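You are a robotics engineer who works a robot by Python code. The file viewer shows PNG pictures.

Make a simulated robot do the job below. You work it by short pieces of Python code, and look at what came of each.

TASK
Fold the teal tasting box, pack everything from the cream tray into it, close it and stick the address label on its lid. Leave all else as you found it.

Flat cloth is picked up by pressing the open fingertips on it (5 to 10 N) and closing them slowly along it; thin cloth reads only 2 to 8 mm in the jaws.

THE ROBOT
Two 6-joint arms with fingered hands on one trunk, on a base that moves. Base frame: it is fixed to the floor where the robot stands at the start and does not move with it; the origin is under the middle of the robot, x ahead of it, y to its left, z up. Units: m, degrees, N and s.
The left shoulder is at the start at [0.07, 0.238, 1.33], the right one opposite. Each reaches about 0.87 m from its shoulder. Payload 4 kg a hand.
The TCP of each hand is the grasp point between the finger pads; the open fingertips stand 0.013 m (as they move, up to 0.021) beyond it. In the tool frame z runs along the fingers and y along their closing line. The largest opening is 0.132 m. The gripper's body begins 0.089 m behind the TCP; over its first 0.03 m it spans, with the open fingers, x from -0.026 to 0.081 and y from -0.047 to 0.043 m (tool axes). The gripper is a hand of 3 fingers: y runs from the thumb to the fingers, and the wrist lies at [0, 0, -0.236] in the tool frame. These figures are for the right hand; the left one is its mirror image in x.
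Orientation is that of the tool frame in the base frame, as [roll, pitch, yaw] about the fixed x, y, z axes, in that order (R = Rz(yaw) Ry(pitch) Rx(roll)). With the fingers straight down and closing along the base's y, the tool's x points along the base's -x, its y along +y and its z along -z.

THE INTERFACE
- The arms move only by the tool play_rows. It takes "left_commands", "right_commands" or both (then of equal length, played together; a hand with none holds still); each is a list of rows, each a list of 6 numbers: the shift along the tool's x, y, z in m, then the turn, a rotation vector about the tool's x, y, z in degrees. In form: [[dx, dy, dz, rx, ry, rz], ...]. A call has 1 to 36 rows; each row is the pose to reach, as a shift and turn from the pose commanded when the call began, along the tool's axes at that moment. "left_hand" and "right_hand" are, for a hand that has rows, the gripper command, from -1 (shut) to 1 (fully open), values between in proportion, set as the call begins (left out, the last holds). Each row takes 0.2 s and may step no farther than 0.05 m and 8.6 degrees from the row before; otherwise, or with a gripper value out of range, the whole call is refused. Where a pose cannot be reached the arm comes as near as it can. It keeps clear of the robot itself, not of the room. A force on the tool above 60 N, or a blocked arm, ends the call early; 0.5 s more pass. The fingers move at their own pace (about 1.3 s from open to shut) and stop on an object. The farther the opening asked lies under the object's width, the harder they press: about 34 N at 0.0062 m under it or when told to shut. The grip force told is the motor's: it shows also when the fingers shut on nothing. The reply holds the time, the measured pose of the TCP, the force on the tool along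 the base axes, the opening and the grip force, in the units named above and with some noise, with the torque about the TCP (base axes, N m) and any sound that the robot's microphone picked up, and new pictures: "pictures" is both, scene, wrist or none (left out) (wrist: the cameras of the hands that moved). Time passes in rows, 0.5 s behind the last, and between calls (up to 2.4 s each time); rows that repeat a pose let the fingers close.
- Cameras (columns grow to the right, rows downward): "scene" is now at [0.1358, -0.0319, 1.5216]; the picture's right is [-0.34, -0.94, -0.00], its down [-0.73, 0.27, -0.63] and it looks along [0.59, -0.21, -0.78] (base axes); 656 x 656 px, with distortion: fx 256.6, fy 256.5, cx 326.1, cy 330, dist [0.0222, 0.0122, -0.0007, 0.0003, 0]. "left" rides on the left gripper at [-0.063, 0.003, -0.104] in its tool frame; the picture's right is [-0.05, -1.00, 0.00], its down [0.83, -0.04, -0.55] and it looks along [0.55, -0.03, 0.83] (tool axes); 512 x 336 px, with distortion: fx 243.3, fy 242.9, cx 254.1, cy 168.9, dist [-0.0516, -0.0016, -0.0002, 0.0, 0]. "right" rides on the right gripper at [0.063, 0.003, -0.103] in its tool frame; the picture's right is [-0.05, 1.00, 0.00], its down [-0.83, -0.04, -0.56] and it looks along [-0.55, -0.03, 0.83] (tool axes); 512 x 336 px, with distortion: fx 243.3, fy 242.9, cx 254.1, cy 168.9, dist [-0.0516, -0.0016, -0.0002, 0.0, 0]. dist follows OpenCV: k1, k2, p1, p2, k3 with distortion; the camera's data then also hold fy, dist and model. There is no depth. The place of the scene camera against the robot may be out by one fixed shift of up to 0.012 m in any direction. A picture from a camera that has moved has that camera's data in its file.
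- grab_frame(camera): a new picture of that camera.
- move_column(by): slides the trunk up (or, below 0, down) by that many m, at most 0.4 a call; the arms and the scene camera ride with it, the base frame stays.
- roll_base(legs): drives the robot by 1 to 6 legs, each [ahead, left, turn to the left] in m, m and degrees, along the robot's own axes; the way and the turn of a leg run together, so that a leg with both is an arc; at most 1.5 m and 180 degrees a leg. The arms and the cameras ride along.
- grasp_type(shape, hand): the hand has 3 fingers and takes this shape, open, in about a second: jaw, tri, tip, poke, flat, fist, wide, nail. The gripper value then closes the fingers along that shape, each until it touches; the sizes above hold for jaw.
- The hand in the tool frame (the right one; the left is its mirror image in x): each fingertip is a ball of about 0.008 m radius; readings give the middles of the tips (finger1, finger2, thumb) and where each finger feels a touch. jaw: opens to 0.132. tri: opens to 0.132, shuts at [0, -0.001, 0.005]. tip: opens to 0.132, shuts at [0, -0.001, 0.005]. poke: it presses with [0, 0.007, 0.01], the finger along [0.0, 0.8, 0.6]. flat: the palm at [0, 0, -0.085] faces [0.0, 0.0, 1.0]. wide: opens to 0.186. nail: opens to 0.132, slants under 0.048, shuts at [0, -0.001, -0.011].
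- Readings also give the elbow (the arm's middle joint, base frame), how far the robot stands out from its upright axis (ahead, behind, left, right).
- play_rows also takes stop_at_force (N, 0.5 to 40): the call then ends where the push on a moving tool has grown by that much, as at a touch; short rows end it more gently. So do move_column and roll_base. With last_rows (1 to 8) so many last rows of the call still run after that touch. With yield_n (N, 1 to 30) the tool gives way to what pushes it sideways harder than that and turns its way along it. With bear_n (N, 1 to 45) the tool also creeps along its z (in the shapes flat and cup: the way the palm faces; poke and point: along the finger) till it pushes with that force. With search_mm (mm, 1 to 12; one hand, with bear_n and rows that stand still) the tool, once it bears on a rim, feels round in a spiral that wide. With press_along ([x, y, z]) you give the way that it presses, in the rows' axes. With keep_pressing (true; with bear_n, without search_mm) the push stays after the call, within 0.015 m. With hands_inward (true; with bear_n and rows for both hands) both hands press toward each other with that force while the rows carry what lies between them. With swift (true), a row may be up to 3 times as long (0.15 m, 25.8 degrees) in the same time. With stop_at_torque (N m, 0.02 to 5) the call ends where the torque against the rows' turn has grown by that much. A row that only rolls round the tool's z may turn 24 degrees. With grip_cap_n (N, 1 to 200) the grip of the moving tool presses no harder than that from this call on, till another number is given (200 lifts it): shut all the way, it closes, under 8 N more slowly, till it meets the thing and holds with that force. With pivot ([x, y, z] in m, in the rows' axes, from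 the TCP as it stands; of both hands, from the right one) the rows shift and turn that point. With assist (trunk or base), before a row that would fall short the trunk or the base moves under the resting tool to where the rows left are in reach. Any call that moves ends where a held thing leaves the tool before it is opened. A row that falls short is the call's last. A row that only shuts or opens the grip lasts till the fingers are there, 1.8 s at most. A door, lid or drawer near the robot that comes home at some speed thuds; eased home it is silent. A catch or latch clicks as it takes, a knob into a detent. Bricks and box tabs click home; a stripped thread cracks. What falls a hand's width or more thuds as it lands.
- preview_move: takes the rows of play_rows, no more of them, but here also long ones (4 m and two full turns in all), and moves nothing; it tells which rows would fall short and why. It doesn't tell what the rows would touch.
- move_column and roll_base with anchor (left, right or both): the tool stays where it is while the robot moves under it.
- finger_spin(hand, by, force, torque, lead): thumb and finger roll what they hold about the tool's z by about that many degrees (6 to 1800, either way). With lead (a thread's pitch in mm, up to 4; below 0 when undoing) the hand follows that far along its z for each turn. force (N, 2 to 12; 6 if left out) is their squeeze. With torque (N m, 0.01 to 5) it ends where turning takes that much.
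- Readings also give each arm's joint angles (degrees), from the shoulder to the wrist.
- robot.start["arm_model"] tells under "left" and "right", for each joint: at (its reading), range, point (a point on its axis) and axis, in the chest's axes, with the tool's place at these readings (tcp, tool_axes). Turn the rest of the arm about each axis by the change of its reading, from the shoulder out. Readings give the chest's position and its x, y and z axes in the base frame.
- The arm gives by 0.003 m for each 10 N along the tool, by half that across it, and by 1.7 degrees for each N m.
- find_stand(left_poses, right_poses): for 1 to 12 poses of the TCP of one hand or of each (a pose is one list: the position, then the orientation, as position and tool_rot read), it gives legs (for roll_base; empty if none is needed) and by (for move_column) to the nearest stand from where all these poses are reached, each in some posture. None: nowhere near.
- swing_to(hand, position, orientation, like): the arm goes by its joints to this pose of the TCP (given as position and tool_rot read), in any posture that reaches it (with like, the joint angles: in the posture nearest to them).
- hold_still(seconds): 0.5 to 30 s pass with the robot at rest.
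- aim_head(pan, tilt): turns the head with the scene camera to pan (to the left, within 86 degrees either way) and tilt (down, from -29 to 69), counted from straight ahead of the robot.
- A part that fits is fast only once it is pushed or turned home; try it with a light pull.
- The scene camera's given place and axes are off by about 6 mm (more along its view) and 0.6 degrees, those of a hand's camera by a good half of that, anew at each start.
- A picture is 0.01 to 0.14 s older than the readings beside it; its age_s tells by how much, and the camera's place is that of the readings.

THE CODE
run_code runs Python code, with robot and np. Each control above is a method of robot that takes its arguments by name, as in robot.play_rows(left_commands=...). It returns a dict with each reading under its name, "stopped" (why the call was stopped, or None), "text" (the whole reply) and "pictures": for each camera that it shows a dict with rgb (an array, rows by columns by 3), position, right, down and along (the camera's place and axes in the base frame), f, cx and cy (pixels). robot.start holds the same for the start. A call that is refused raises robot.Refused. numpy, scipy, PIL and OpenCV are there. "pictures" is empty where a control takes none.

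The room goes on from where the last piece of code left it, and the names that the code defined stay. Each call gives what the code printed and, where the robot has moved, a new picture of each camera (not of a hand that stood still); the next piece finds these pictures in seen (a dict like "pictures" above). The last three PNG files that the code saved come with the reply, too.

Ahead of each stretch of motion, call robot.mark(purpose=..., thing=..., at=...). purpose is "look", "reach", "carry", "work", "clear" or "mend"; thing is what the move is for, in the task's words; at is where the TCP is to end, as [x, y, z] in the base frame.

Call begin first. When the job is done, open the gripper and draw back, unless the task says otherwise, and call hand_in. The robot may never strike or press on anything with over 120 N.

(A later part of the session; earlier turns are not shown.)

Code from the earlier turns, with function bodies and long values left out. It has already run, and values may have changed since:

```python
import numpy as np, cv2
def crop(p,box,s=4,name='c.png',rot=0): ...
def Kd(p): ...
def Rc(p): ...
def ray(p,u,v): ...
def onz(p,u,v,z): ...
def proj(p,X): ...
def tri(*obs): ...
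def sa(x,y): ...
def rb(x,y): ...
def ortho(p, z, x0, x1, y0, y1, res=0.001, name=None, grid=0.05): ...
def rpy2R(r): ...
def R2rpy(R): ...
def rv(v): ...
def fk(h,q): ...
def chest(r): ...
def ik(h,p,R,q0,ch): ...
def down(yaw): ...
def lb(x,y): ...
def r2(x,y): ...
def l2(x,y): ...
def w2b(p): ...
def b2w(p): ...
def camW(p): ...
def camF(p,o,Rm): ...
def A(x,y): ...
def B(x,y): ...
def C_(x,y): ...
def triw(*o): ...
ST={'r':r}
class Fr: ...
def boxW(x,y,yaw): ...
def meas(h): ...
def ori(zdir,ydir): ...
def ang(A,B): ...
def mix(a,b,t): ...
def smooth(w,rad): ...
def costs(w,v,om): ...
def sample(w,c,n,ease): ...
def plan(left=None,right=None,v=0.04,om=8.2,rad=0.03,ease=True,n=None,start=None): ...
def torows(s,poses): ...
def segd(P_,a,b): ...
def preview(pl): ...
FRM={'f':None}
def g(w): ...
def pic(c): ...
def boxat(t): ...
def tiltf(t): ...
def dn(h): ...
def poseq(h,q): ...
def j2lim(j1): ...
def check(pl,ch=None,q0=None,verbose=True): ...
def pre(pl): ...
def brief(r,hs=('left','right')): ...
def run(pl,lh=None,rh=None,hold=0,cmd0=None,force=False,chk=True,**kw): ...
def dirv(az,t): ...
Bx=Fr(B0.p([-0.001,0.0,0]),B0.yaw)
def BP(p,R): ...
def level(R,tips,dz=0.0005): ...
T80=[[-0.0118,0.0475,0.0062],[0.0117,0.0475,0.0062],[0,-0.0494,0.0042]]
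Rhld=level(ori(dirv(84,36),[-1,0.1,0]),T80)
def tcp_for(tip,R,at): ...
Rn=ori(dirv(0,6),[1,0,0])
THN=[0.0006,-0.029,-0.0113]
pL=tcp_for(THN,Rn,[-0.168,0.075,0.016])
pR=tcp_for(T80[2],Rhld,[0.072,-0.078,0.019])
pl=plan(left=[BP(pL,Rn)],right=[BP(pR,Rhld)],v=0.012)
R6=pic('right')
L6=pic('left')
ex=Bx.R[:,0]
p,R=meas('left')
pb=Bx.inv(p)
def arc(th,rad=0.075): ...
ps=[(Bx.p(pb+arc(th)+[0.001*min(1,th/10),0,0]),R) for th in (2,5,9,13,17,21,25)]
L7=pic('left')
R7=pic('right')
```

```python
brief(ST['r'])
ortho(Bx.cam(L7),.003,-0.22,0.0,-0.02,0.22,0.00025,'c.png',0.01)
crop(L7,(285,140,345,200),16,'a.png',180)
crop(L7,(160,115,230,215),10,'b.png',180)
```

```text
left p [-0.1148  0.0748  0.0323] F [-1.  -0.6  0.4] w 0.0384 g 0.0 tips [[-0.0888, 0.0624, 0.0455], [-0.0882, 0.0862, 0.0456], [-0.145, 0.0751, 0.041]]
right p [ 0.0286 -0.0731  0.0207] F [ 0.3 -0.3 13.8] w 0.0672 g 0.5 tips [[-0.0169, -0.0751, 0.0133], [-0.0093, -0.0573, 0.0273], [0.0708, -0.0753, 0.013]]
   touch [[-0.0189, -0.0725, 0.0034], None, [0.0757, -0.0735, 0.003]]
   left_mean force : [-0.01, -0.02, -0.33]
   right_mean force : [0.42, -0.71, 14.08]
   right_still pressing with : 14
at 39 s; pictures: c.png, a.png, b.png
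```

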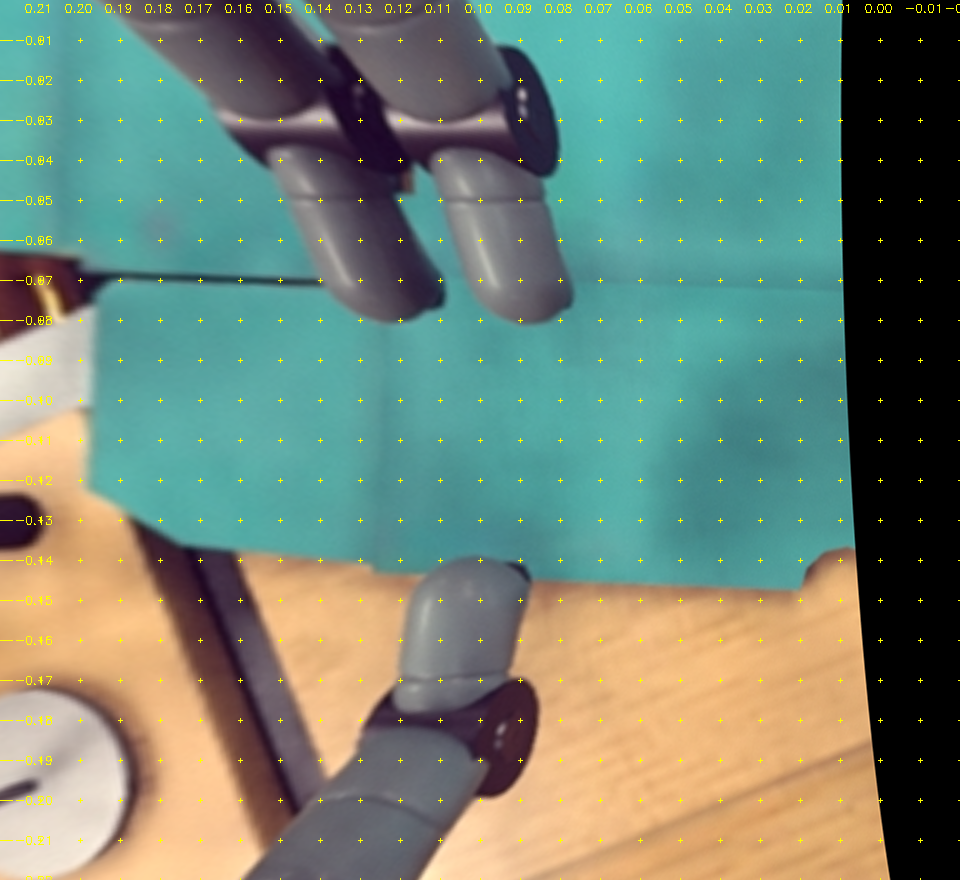

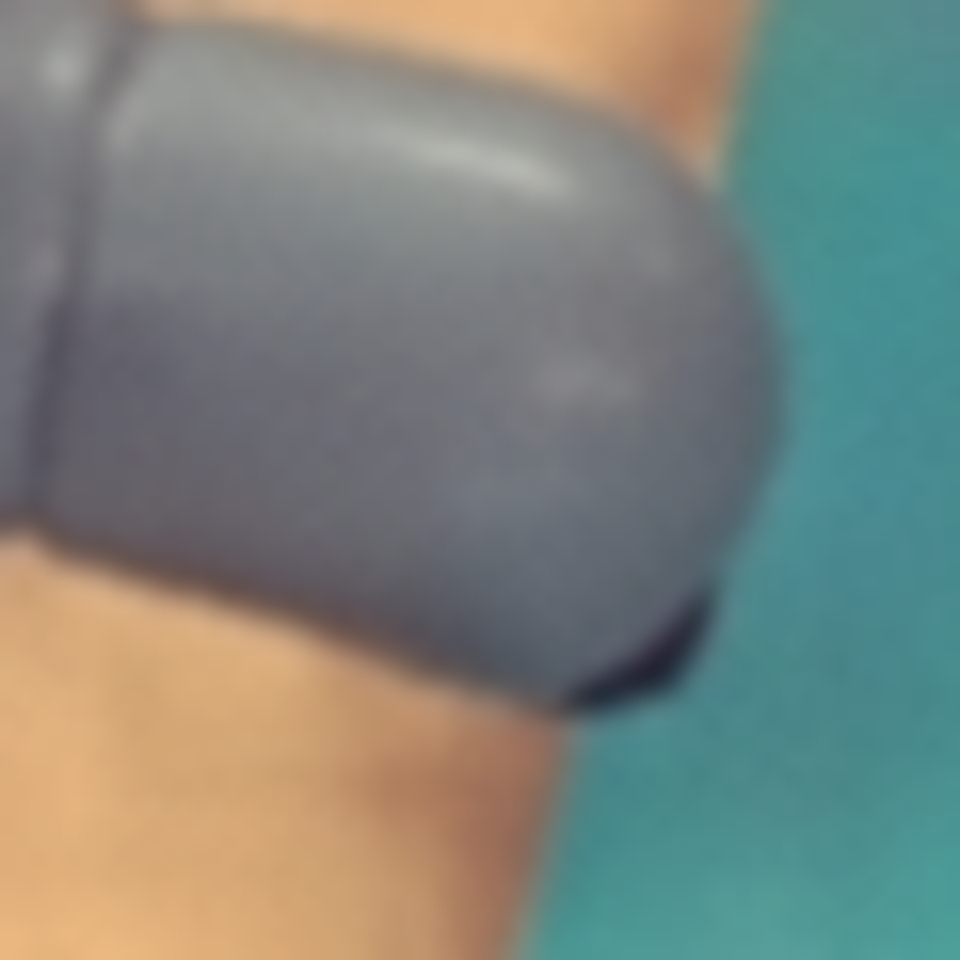

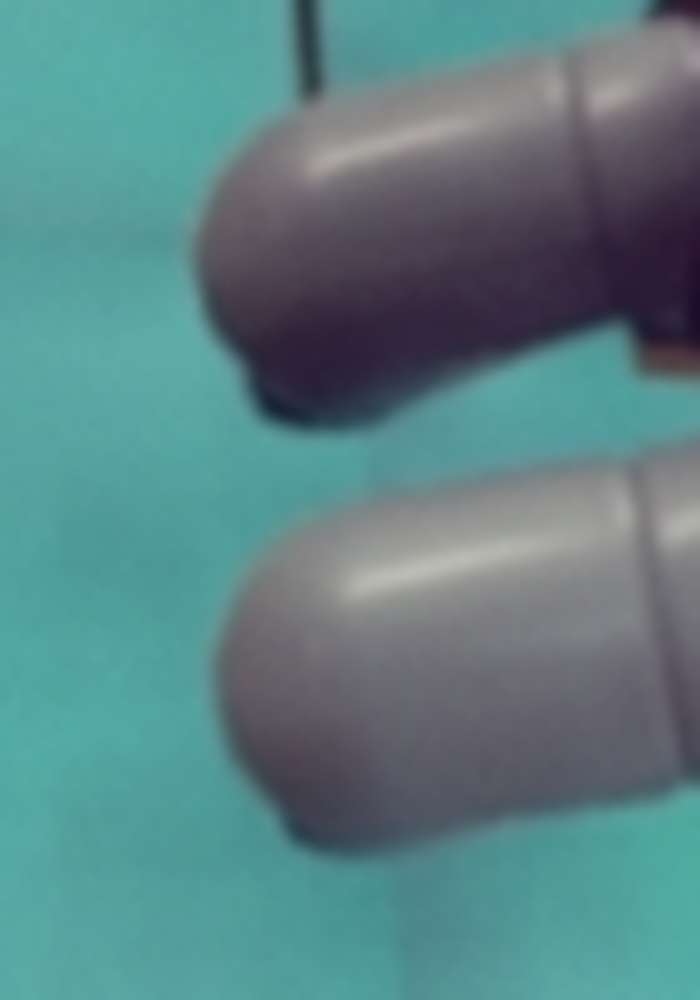

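```python
Rn=ori(dirv(0,2),[1,0,0])
pL=tcp_for(THN,Rn,[-0.160,0.075,0.011])
robot.mark(purpose="mend",thing="teal tasting box, front wall",at=Bx.p(pL).tolist())
r=run(plan(left=[BP(pL+[-0.002,0,.012],Rn),BP(pL,Rn)],v=0.012,rad=0.005))
p,R=meas('left')
r=run({'left':[(p,R)]*5+[(p+ex*0.0018*k,R) for k in range(1,8)]},bear_n=6,press_along=dn('left'),hold=2,keep_pressing=True)
L8=pic('left');crop(L8,(260,120,380,210),10,'a.png',180)
p,R=meas('left');pb=Bx.inv(p)
r=run({'left':[(Bx.p(pb+[0.0003*k,0,0.002*k]),R) for k in (1,2,3,4)]},hold=4)
L9=pic('left');crop(L9,(260,120,380,210),10,'b.png',180)
ortho(Bx.cam(L9),.003,-0.22,0.0,-0.02,0.22,0.00025,'c.png',0.01)
```

```text
left p [-0.1287  0.074   0.0005] F [-0.4  1.3  1. ] w 0.0385 g 0.1 tips [[-0.1019, 0.0618, 0.0133], [-0.1013, 0.0855, 0.012], [-0.1583, 0.0742, 0.0113]]
   touch [[-0.1063, 0.0624, 0.0041], None, None]
   right_still pressing with : 14
Traceback (most recent call last):
  File "code26", line 7, in <module>
    r=run({'left':[(p,R)]*5+[(p+ex*0.0018*k,R) for k in range(1,8)]},bear_n=6,press_along=dn('left'),hold=2,keep_pressing=True)
  File "code19", line 37, in run
    if bad and not force: raise RuntimeError(str(bad))
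                          ^^^^^^^^^^^^^^^^^^^^^^^^^^^^
RuntimeError: ['left hand would fall short: row 10, 11, 12 (row 10: the arm is stretched; short by 0.004 m and 0.0 degrees; the last pose is in reach with the trunk moved by -0.05 m; with assist the robot looks for a place from which the rows are in reach)']
at 41 s; pictures: scene, left
```

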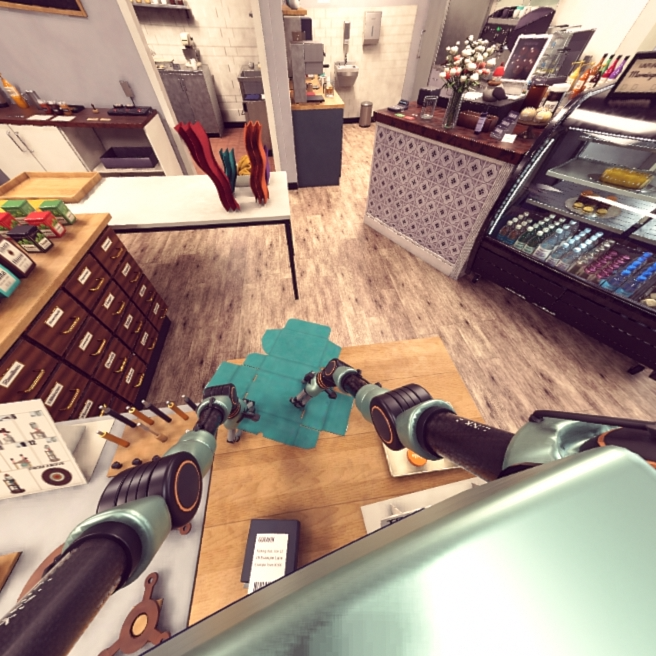

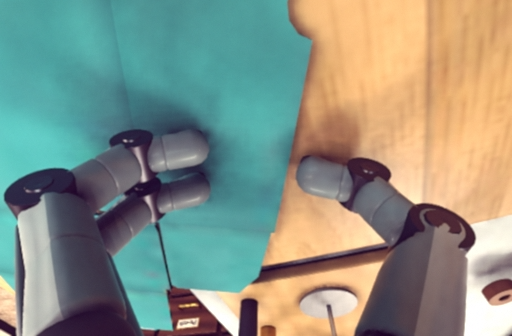

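```python
p,R=meas('left')
r=run({'left':[(p,R)]*3},bear_n=6,press_along=dn('left'),keep_pressing=True)
p,R=meas('left')
r=run({'left':[(p,R)]*7},lh=g(0.014),bear_n=6,press_along=dn('left'),grip_cap_n=5,keep_pressing=True)
L8=pic('left');crop(L8,(200,110,380,220),7,'a.png',180)
print(r['left_joint angles'])
```

```text
left p [-0.1275  0.0751  0.    ] F [ 0.1 -2.7  7.3] w 0.0393 g 0.0 tips [[-0.1013, 0.0634, 0.0133], [-0.0999, 0.0872, 0.0126], [-0.1571, 0.0754, 0.0107]]
   touch [[-0.1059, 0.0643, 0.0055], [-0.1057, 0.0865, 0.0049], None]
   left_mean force : [-1.28, -0.74, 5.51]
   left_still pressing with : 6
   right_mean force : [1.84, 0.15, 12.53]
   right_still pressing with : 14
STOPPED: stopped in row 1 (left hand): the held thing left the tool; the commanded pose is now the measured one
left p [-0.1304  0.0751 -0.0012] F [-3.  -1.2  2.5] w 0.0258 g 5.1 tips [[-0.1121, 0.0632, 0.0113], [-0.1108, 0.0874, 0.0114], [-0.1528, 0.075, 0.0117]]
   touch [[-0.1154, 0.0635, 0.0036], [-0.1156, 0.0874, 0.0035], [-0.1468, 0.0705, 0.0023]]
   right_still pressing with : 14
Traceback (most recent call last):
  File "code27", line 5, in <module>
    r=run({'left':[(p,R)]*7},lh=g(0.014),bear_n=6,press_along=dn('left'),grip_cap_n=5,keep_pressing=True)
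  File "code19", line 46, in run
    if not force: raise RuntimeError('unexpected stop / short')
                  ^^^^^^^^^^^^^^^^^^^^^^^^^^^^^^^^^^^^^^^^^^^^^
RuntimeError: unexpected stop / short
at 43 s; pictures: scene, left
```

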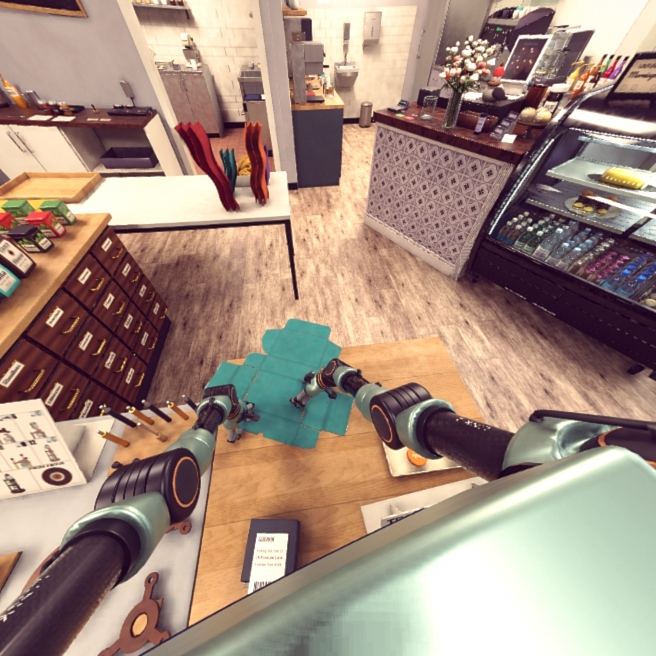

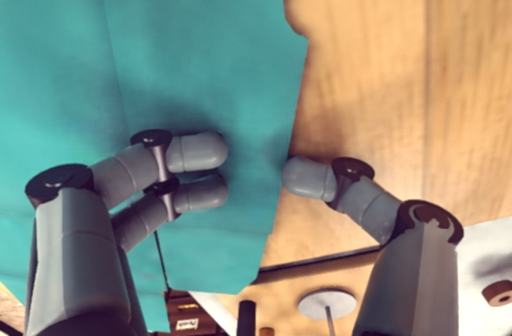

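```python
L8=pic('left');crop(L8,(200,110,380,220),7,'a.png',180)
p,R=meas('left');pb=Bx.inv(p)
robot.mark(purpose="work",thing="teal tasting box, front wall",at=Bx.p(pb+[0,0,.008]).tolist())
r=run({'left':[(Bx.p(pb+[0.0005*k,0,0.002*k]),R) for k in (1,2,3,4)]},hold=3,force=True)
L9=pic('left');crop(L9,(200,110,380,220),7,'b.png',180)
```

```text
STOPPED: stopped in row 3 (left hand): the held thing left the tool; the commanded pose is now the measured one
left p [-0.1329  0.0759 -0.0002] F [-3.2 -0.3  0.5] w 0.0215 g 5.4 tips [[-0.1164, 0.0636, 0.0122], [-0.1161, 0.088, 0.0123], [-0.1529, 0.076, 0.0113]]
   touch [None, None, [-0.1467, 0.0718, 0.0034]]
   right_still pressing with : 14
at 44 s; pictures: scene, left, a.png, b.png
```

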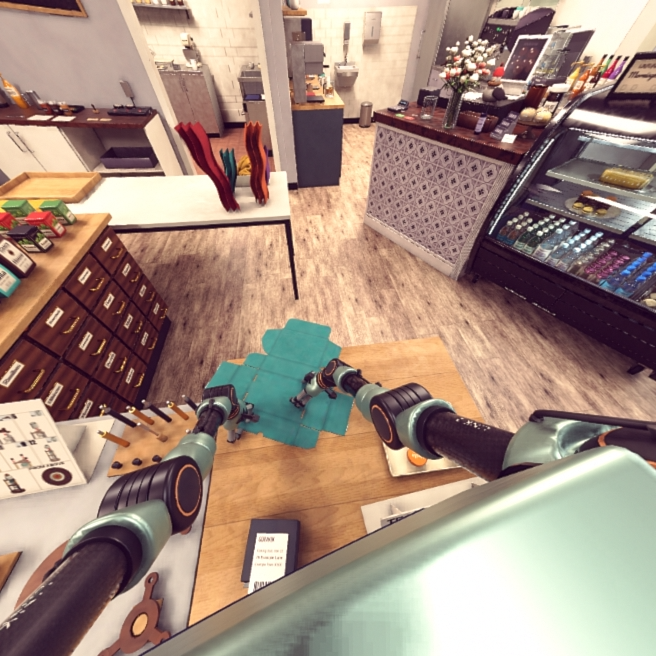

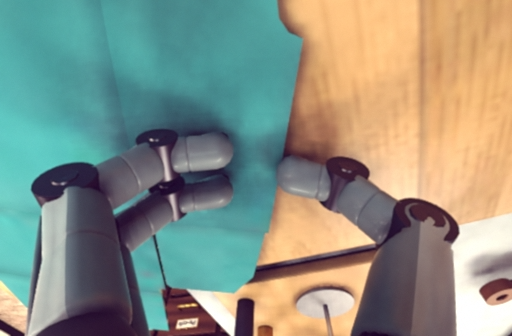

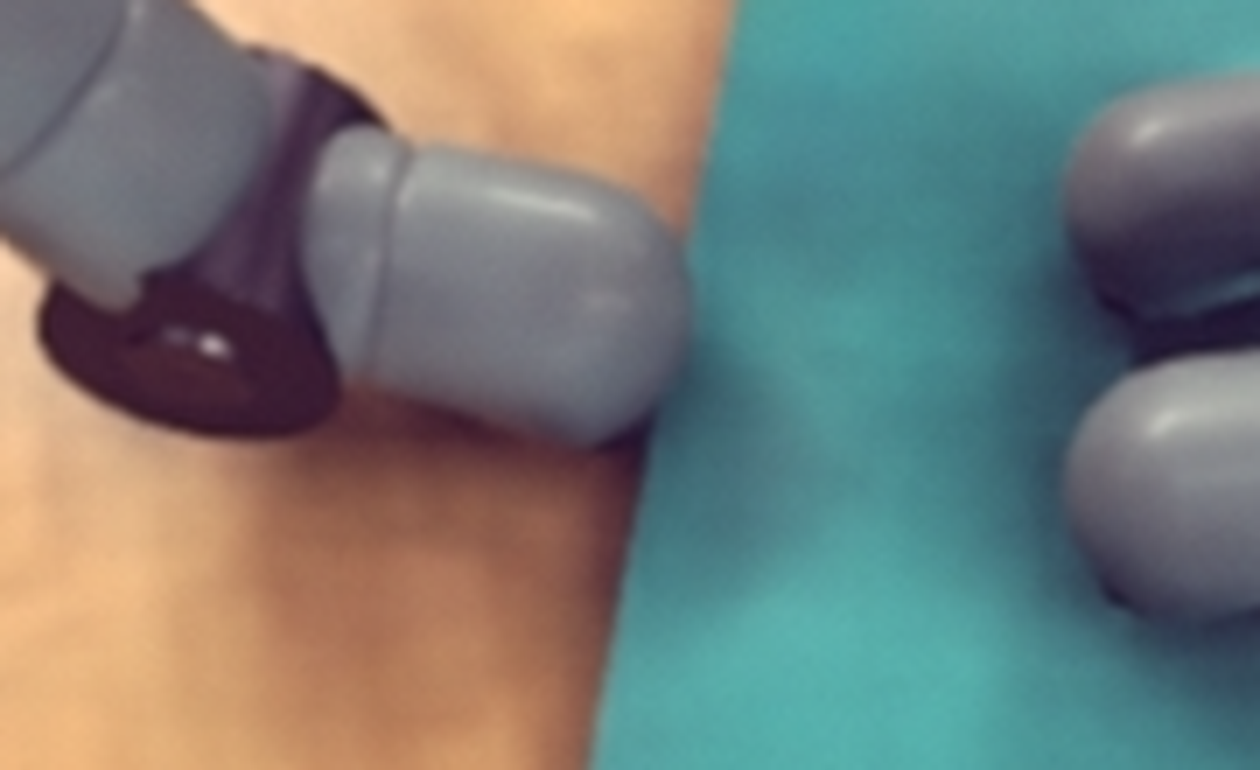

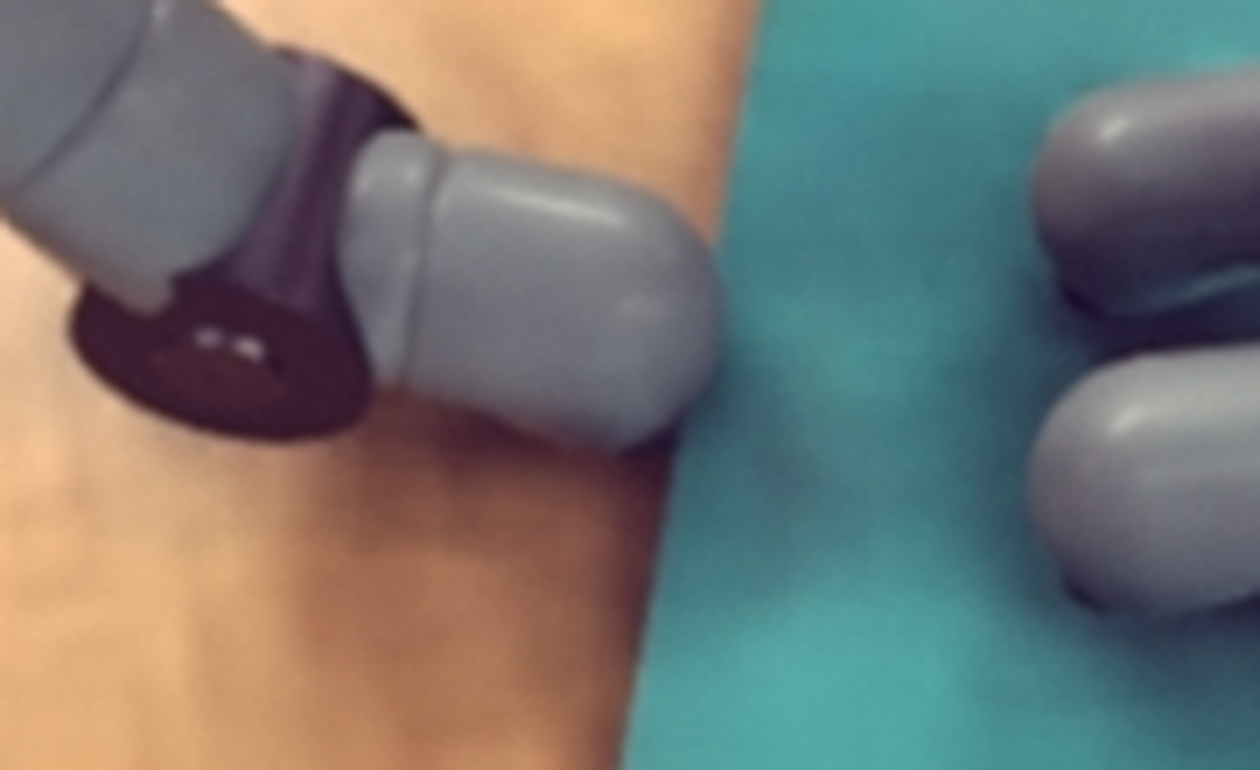

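```python
p,R=meas('left');pb=Bx.inv(p)
r=run({'left':[(Bx.p(pb+[0.0005*k,0,0.002*k]),R) for k in (1,2,3,4)]},hold=3,force=True)
L9=pic('left');crop(L9,(200,110,380,220),7,'b.png',180)
ortho(Bx.cam(L9),.0045,-0.22,0.0,-0.02,0.22,0.00025,'c.png',0.01)
```

```text
left p [-0.1328  0.075   0.006 ] F [-4.9  1.7 -0.9] w 0.0143 g 0.1 tips [[-0.1186, 0.0629, 0.0171], [-0.118, 0.0872, 0.018], [-0.151, 0.0755, 0.0149]]
   touch [None, None, [-0.1456, 0.0706, 0.0071]]
   left_mean force : [-3.04, 3.48, -0.46]
   right_mean force : [1.15, -0.59, 14.95]
   right_still pressing with : 14
at 46 s; pictures: scene, left, b.png, c.png
```

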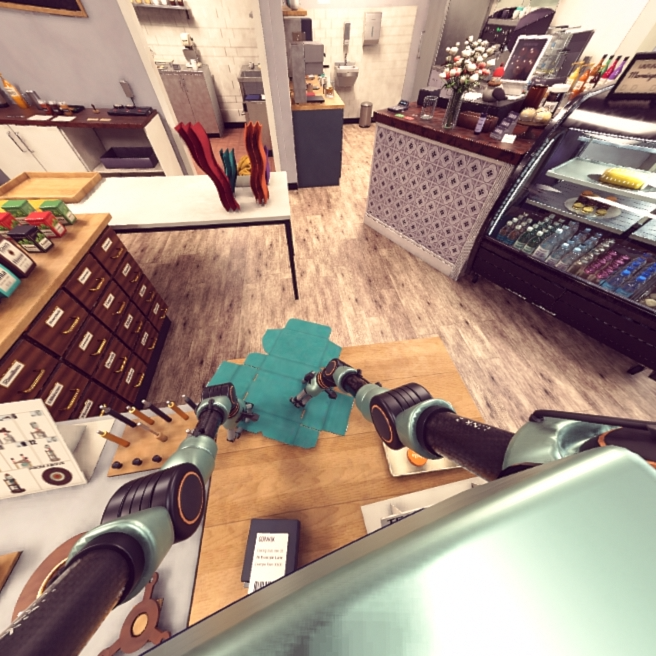

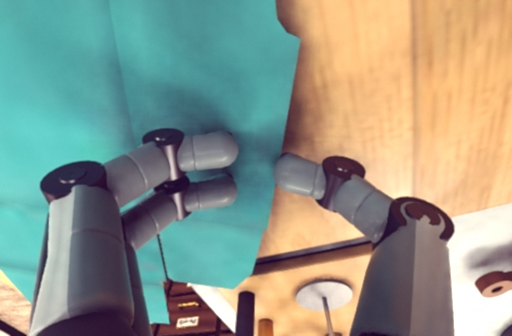

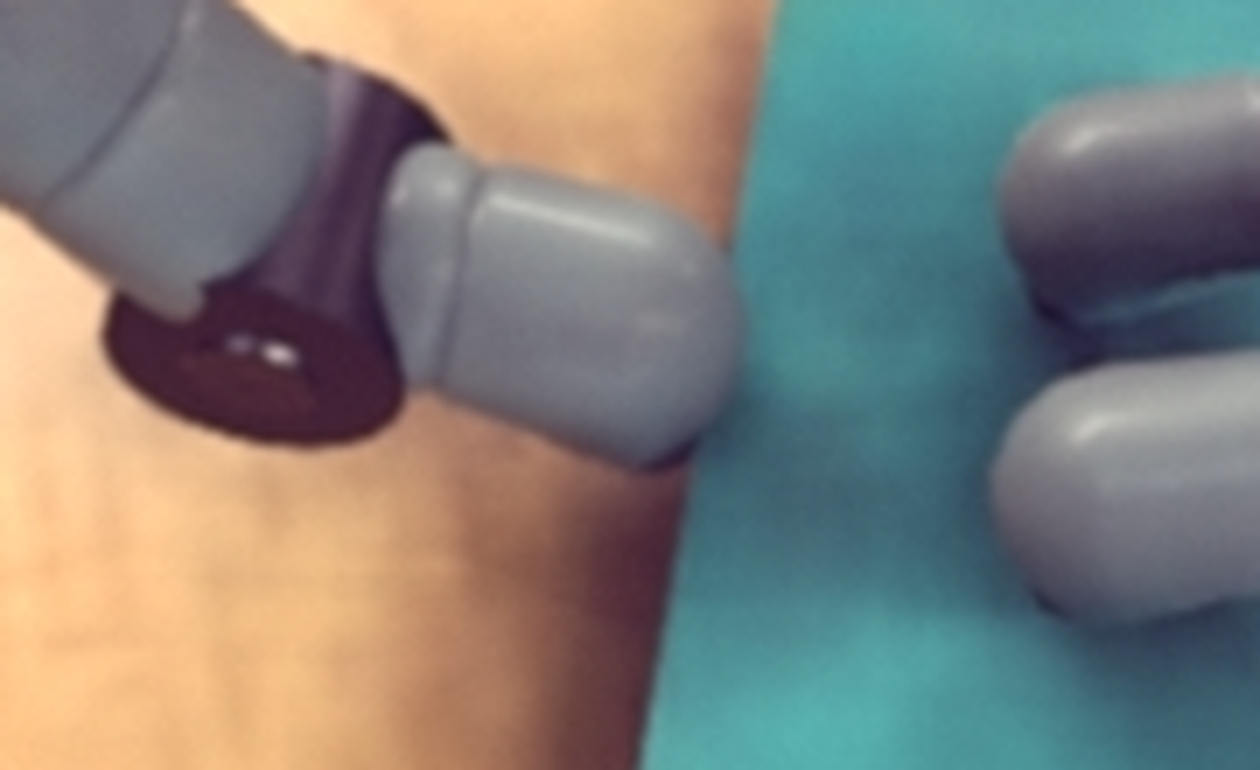

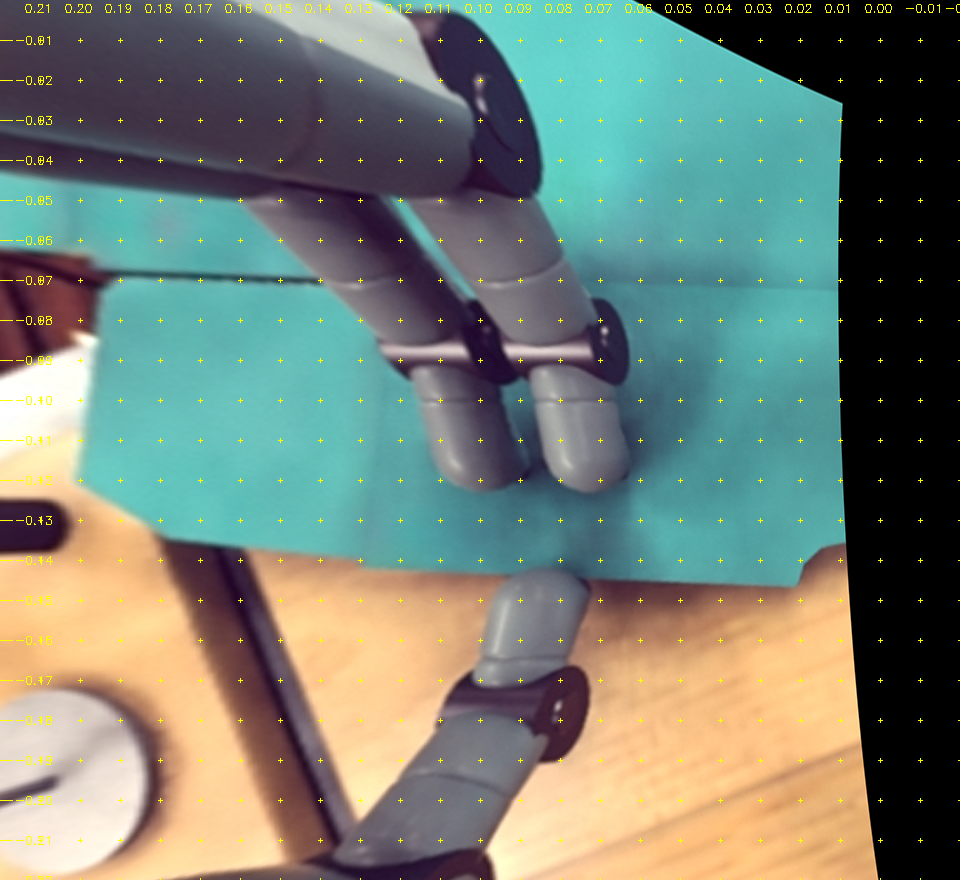

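```python
p,R=meas('left');pb=Bx.inv(p)
def arcd(t0,t1,rad=0.075): return arc(t1,rad)-arc(t0,rad)
r=run({'left':[(Bx.p(pb+arcd(3,t)),R) for t in (5,7,9,11,13)]},hold=3,force=True)
L9=pic('left');crop(L9,(200,110,380,220),7,'b.png',180)
```

```text
left p [-0.1267  0.0737  0.0226] F [0.1 1.4 0.3] w 0.0142 g 0.0 tips [[-0.1125, 0.0615, 0.0338], [-0.112, 0.0858, 0.0347], [-0.1429, 0.074, 0.0347]]
   left_mean force : [-0.21, 0.26, -0.22]
   right_mean force : [0.7, -1.15, 13.09]
   right_still pressing with : 14
at 48 s; pictures: scene, left, b.png
```

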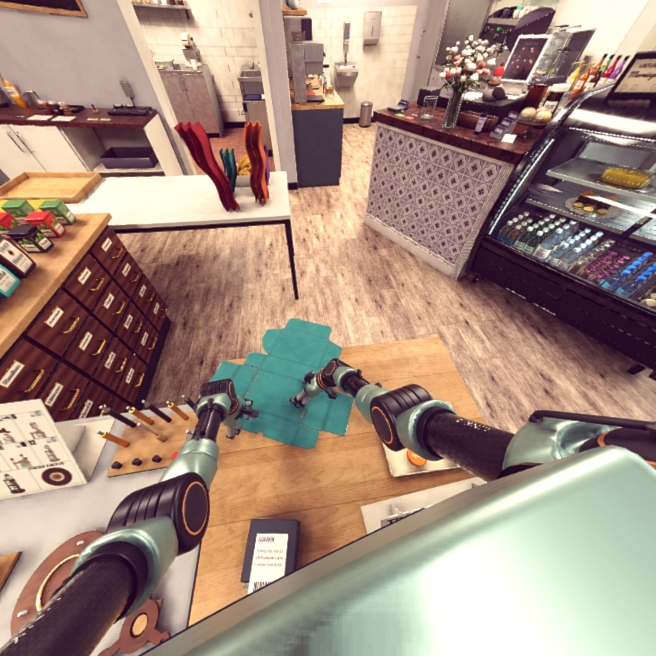

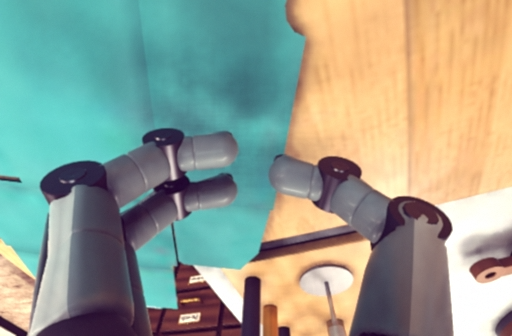

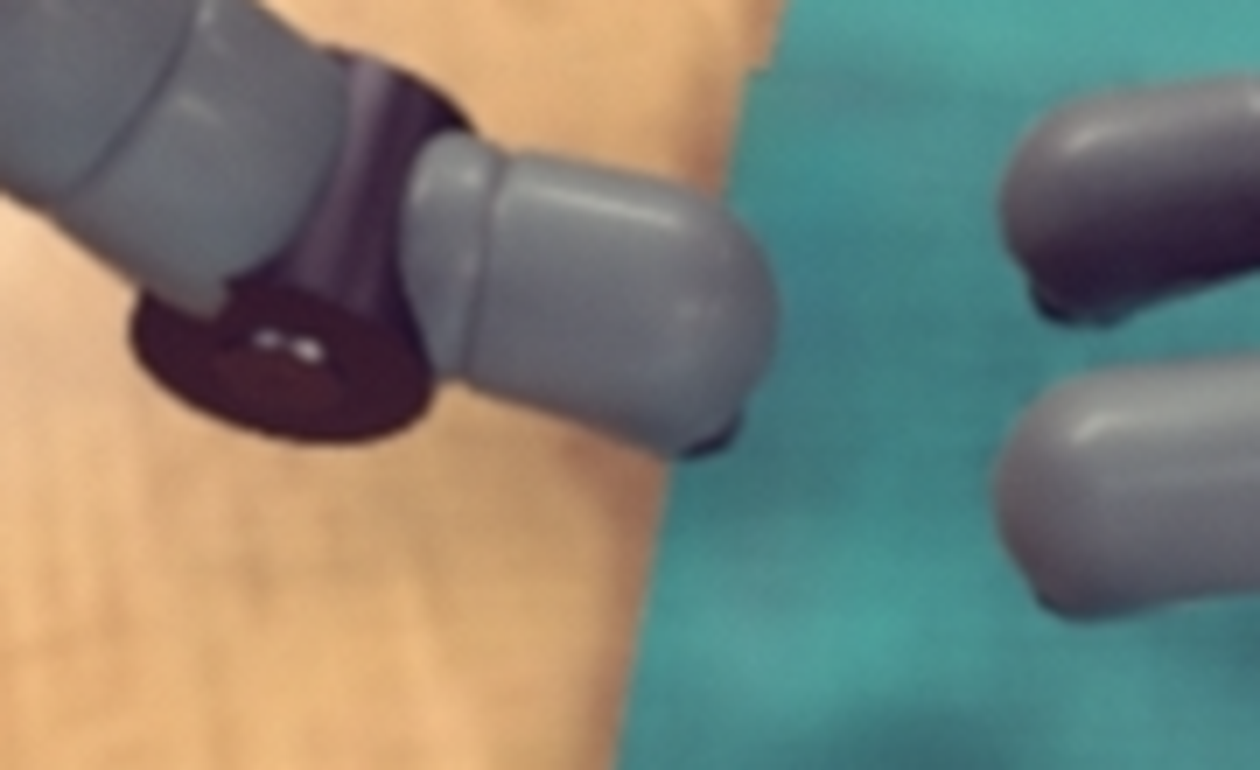

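```python
ortho(Bx.cam(L9),.004,-0.22,0.0,-0.02,0.22,0.00025,'c.png',0.01)
R9=pic('right');crop(R9,(400,110,512,240),8,'b.png',180)
crop(R6,(400,110,512,240),8,'a.png',180)
```

```text
at 48 s; pictures: c.png, b.png, a.png
```

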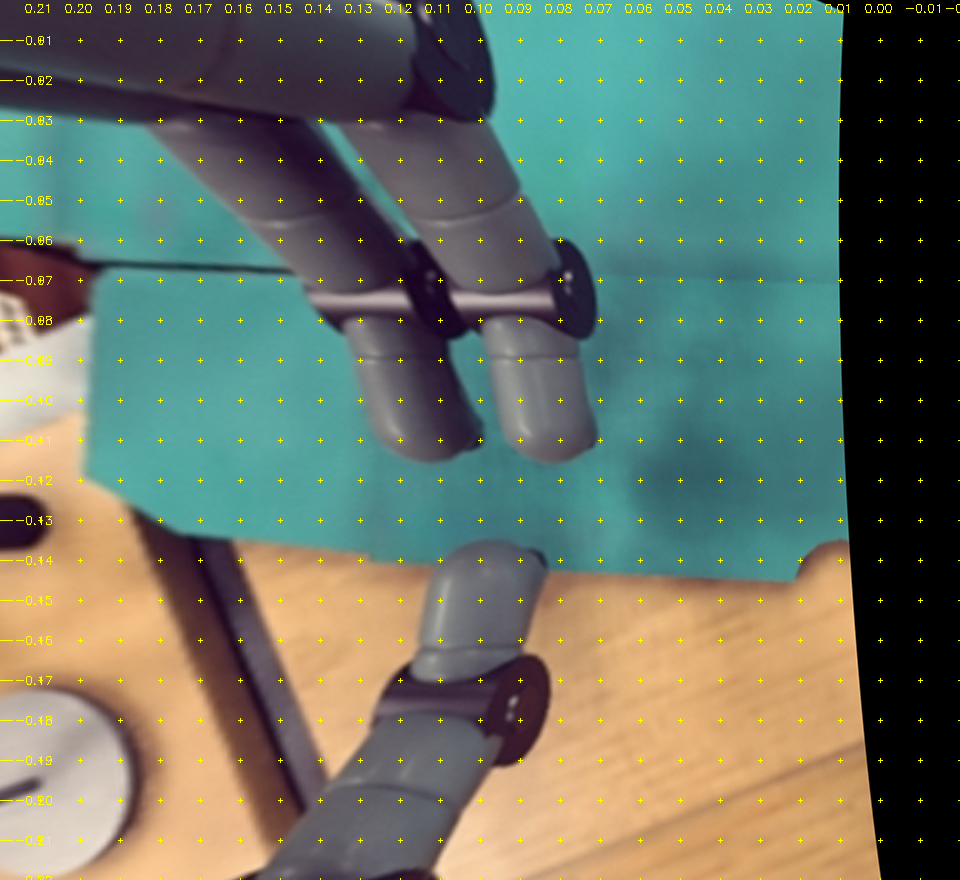

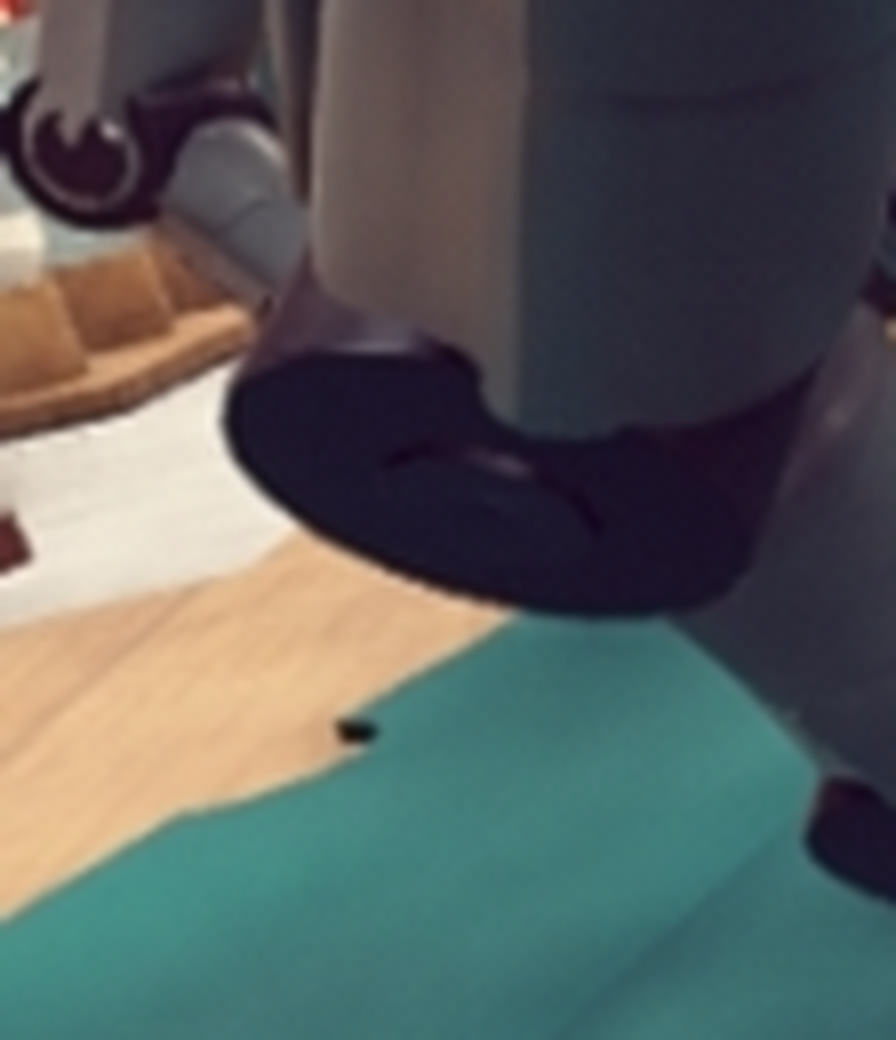

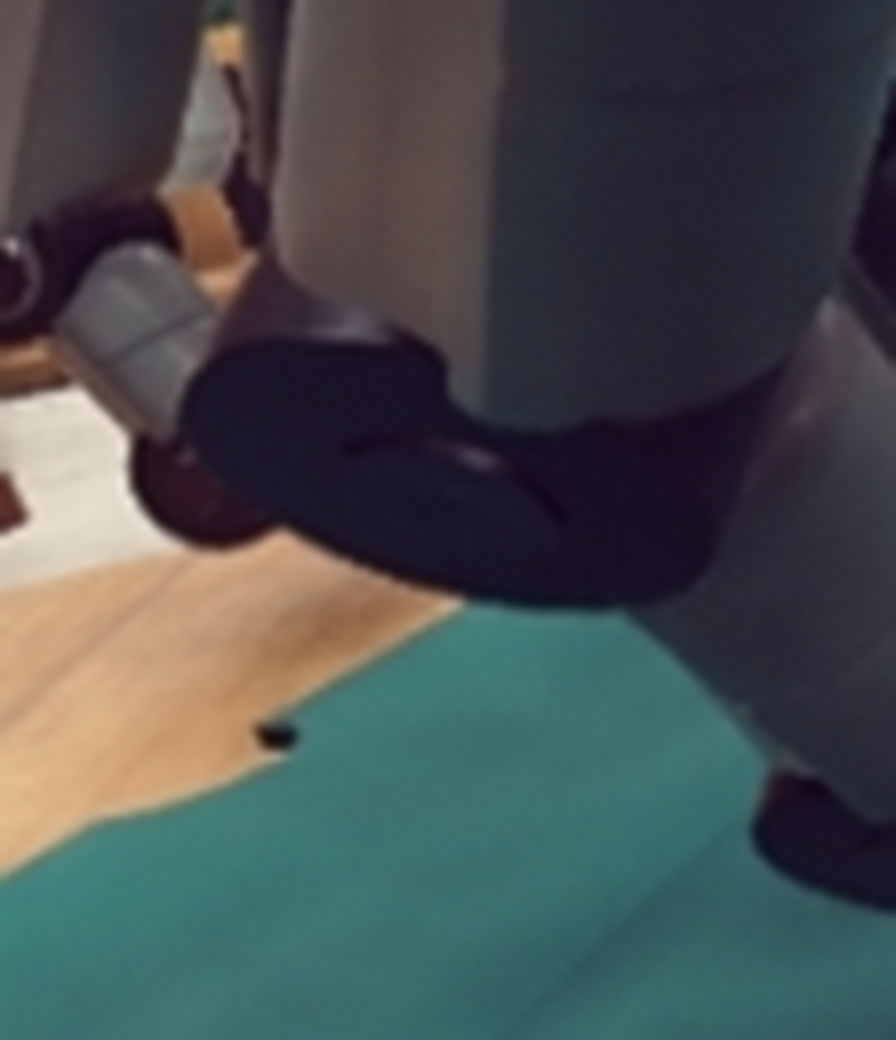

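```python
Bx=Fr(Bx.p([0.004,0.003,0]),Bx.yaw-2.5);FRM['f']=Bx;ex=Bx.R[:,0]
psi=-30
ydir=np.array([np.cos(np.radians(psi)),np.sin(np.radians(psi)),0]);side=np.cross([0,0,1],ydir)
zdir=np.array([0,0,-1.])+ydir*np.tan(np.radians(9))-side*np.tan(np.radians(6))
Rn=ori(zdir,ydir)
for s in(1,-1): print('corner',Rn@np.array([s*.005,.0058,.008]))
pL=tcp_for(THN,Rn,[-0.163,0.055,0.017])
print([ (pL+Rn@np.array(t)).round(4) for t in ([-0.0123,0.0272,-0.0104],[0.0115,0.0278,-0.0105])])
c,C=chest(ST['r'])
for dz in(0,-0.025,-0.04):
    ch=(c+[0,0,dz],C)
    check({'left':[BP(pL+[0,0,-.007],Rn)]+[BP(pL+[0.02,0,-.004]+arc(t),Rn) for t in(0,15,30,45,60)],'right':[meas('right')]},ch=ch)
```

```text
corner [ 0.0082  0.0002 -0.0075]
corner [ 0.0032 -0.0084 -0.0064]
[array([-0.1208,  0.0168,  0.0262]), array([-0.1085,  0.037 ,  0.0239])]
left 6 rows ikerr 0.007 card 0.345 rods 0.092 q [ 37. -10.   0.  29.   2. -67. -61.] j2margin 3 j4min 11 |j6| 50-67 |j7|max 66
right 1 rows ikerr 0.000 card 0.165 rods 0.294 q [  33.   -4.    0.   17.   47.  -36. -172.] j2margin 8 j4min 17 |j6| 36-36 |j7|max 172
left 6 rows ikerr 0.000 card 0.321 rods 0.092 q [ 32. -11.   0.  42.   1. -75. -61.] j2margin 2 j4min 29 |j6| 63-75 |j7|max 65
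right 1 rows ikerr 0.000 card 0.098 rods 0.294 q [  23.   -5.    0.   39.   36.  -46. -159.] j2margin 5 j4min 39 |j6| 46-46 |j7|max 159
left 6 rows ikerr 0.000 card 0.310 rods 0.092 q [ 31. -11.   0.  47.   1. -79. -60.] j2margin 1 j4min 38 |j6| 68-79 |j7|max 64
right 1 rows ikerr 0.000 card 0.073 rods 0.294 q [  20.   -5.    0.   46.   34.  -50. -156.] j2margin 5 j4min 46 |j6| 50-50 |j7|max 156
at 48 s; pictures: none, as the robot has not moved
```

```python
zdir=np.array([0,0,-1.])+ydir*np.tan(np.radians(6.5))-side*np.tan(np.radians(8))
Rn=ori(zdir,ydir)
for s in(1,-1): print('corner',Rn@np.array([s*.005,.0058,.008]))
pL=tcp_for(THN,Rn,[-0.164,0.057,0.016])
robot.mark(purpose="mend",thing="teal tasting box, front wall",at=Bx.p(pL).tolist())
r=robot.move_column(by=-0.035,anchor='both');ST['r']=r;brief(r)
r=run(plan(left=[BP(pL+[-.002,0,.012],Rn),BP(pL,Rn)],v=0.015,rad=0.005),lh=g(0.04),grip_cap_n=200)
r=run({'right':[meas('right')]*3},bear_n=28,press_along=dn('right'),keep_pressing=True)
p,R=meas('left')
r=run({'left':[(p,R)]*7},bear_n=2,press_along=dn('left'))
L8=pic('left');crop(L8,(200,110,380,220),7,'a.png',180)
ortho(Bx.cam(L8),.004,-0.22,-0.02,-0.02,0.2,0.00025,'c.png',0.01)
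```

```text
corner [ 0.0077  0.0001 -0.0079]
corner [ 0.0028 -0.0085 -0.0065]
left p [-0.1335  0.0649  0.0229] F [ 0.7  0.1 -0.9] w 0.0142 g 0.1 tips [[-0.1188, 0.0534, 0.0341], [-0.1194, 0.0776, 0.035], [-0.1498, 0.0646, 0.035]]
right p [ 0.0262 -0.0744  0.0212] F [ 1.3  1.1 12.6] w 0.0677 g 0.8 tips [[-0.0173, -0.0788, 0.0145], [-0.0123, -0.0602, 0.0278], [0.0694, -0.0748, 0.0143]]
   touch [[-0.0204, -0.0756, 0.0047], None, [0.0742, -0.0734, 0.0037]]
   right_still pressing with : 14
left p [-0.1402  0.0411  0.0073] F [0.  0.1 0. ] w 0.0371 g 0.0 tips [[-0.1222, 0.0193, 0.0222], [-0.1109, 0.0397, 0.0192], [-0.166, 0.0572, 0.0164]]
   right_still pressing with : 14
right p [ 0.0287 -0.0761  0.0201] F [-0.3 -3.2 28.6] w 0.0665 g 0.6 tips [[-0.0185, -0.0809, 0.013], [-0.0098, -0.0619, 0.0267], [0.0701, -0.0767, 0.0147]]
   touch [[-0.0205, -0.0787, 0.0047], None, [0.0742, -0.0756, 0.003]]
   left_mean force : [-0.01, -0.08, 0.03]
   right_mean force : [-1.04, -2.21, 24.17]
   right_still pressing with : 28
left p [-0.14    0.041   0.0024] F [-0.9 -0.3 -0.1] w 0.0371 g 0.0 tips [[-0.122, 0.0192, 0.0173], [-0.1107, 0.0396, 0.0143], [-0.1658, 0.057, 0.0115]]
   left_mean force : [0.0, -0.35, -0.09]
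   right_mean force : [-2.17, -2.9, 28.22]
   right_still pressing with : 28
at 54 s; pictures: scene, left, a.png, c.png
```

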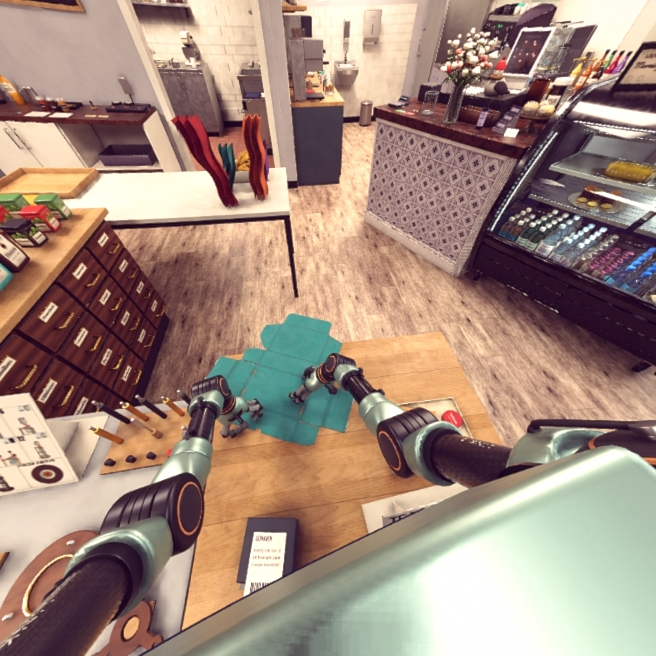

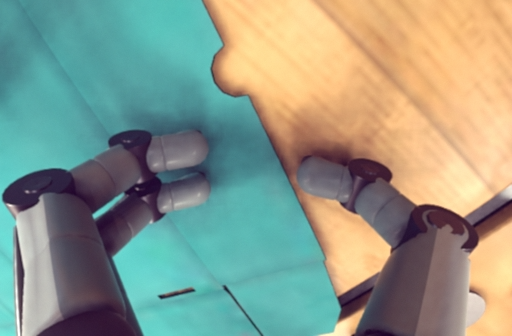

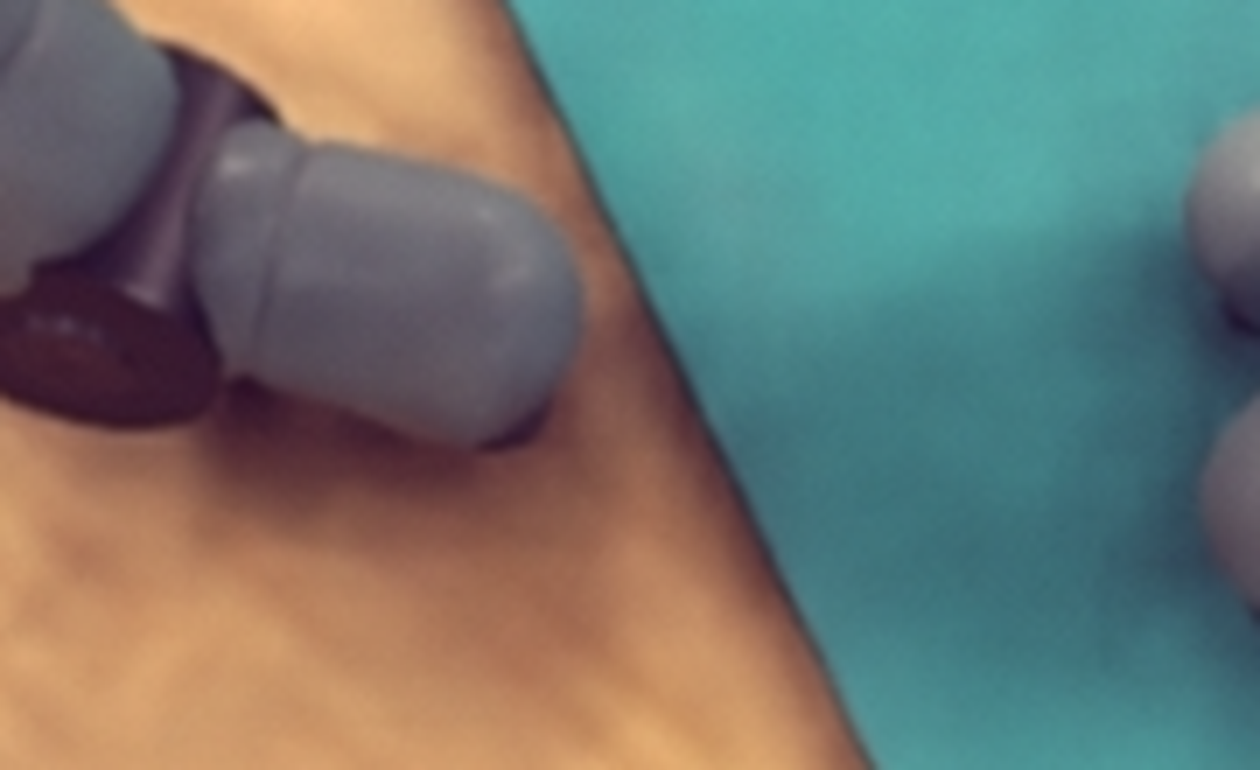

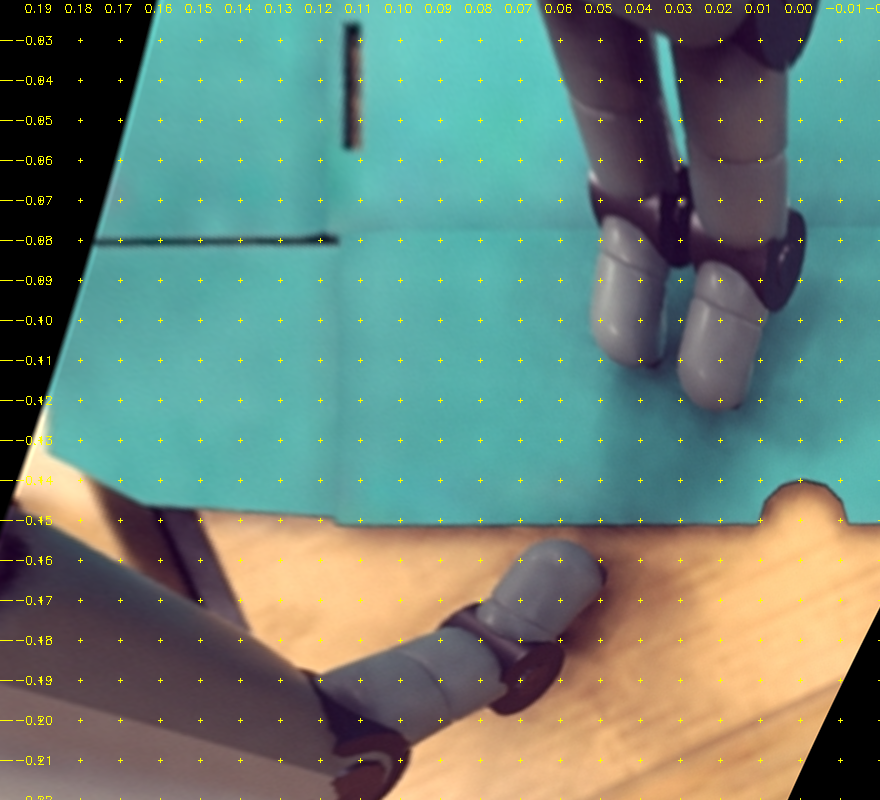

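```python
p,R=meas('left');pb=Bx.inv(p)
offs=[[0.003,0,-0.002],[0.010,0,-0.002],[0.017,0,-0.0015],[0.021,0,-0.001]]+[arc(t)+[0.021,0,0.003] for t in(7,17,28,39,50)]
robot.mark(purpose="work",thing="teal tasting box, front wall",at=Bx.p(pb+offs[-1]).tolist())
r=run({'left':[(Bx.p(pb+o),R) for o in offs]},hold=2,force=True)
L9=pic('left');crop(L9,(100,20,420,300),3,'a.png',180)
R9=pic('right');crop(R9,(256,40,512,300),3,'b.png',180)
```

```text
left p [-0.0943  0.0411  0.0627] F [-3.1  0.8 -2.3] w 0.0382 g 0.0 tips [[-0.0762, 0.0193, 0.0776], [-0.065, 0.0397, 0.0746], [-0.1164, 0.0555, 0.0727]]
   touch [None, None, [-0.1092, 0.0559, 0.0649]]
   left_mean force : [-1.6, 3.15, -2.07]
   right_mean force : [-1.07, -3.03, 28.73]
   right_still pressing with : 28
at 56 s; pictures: scene, left, a.png, b.png
```

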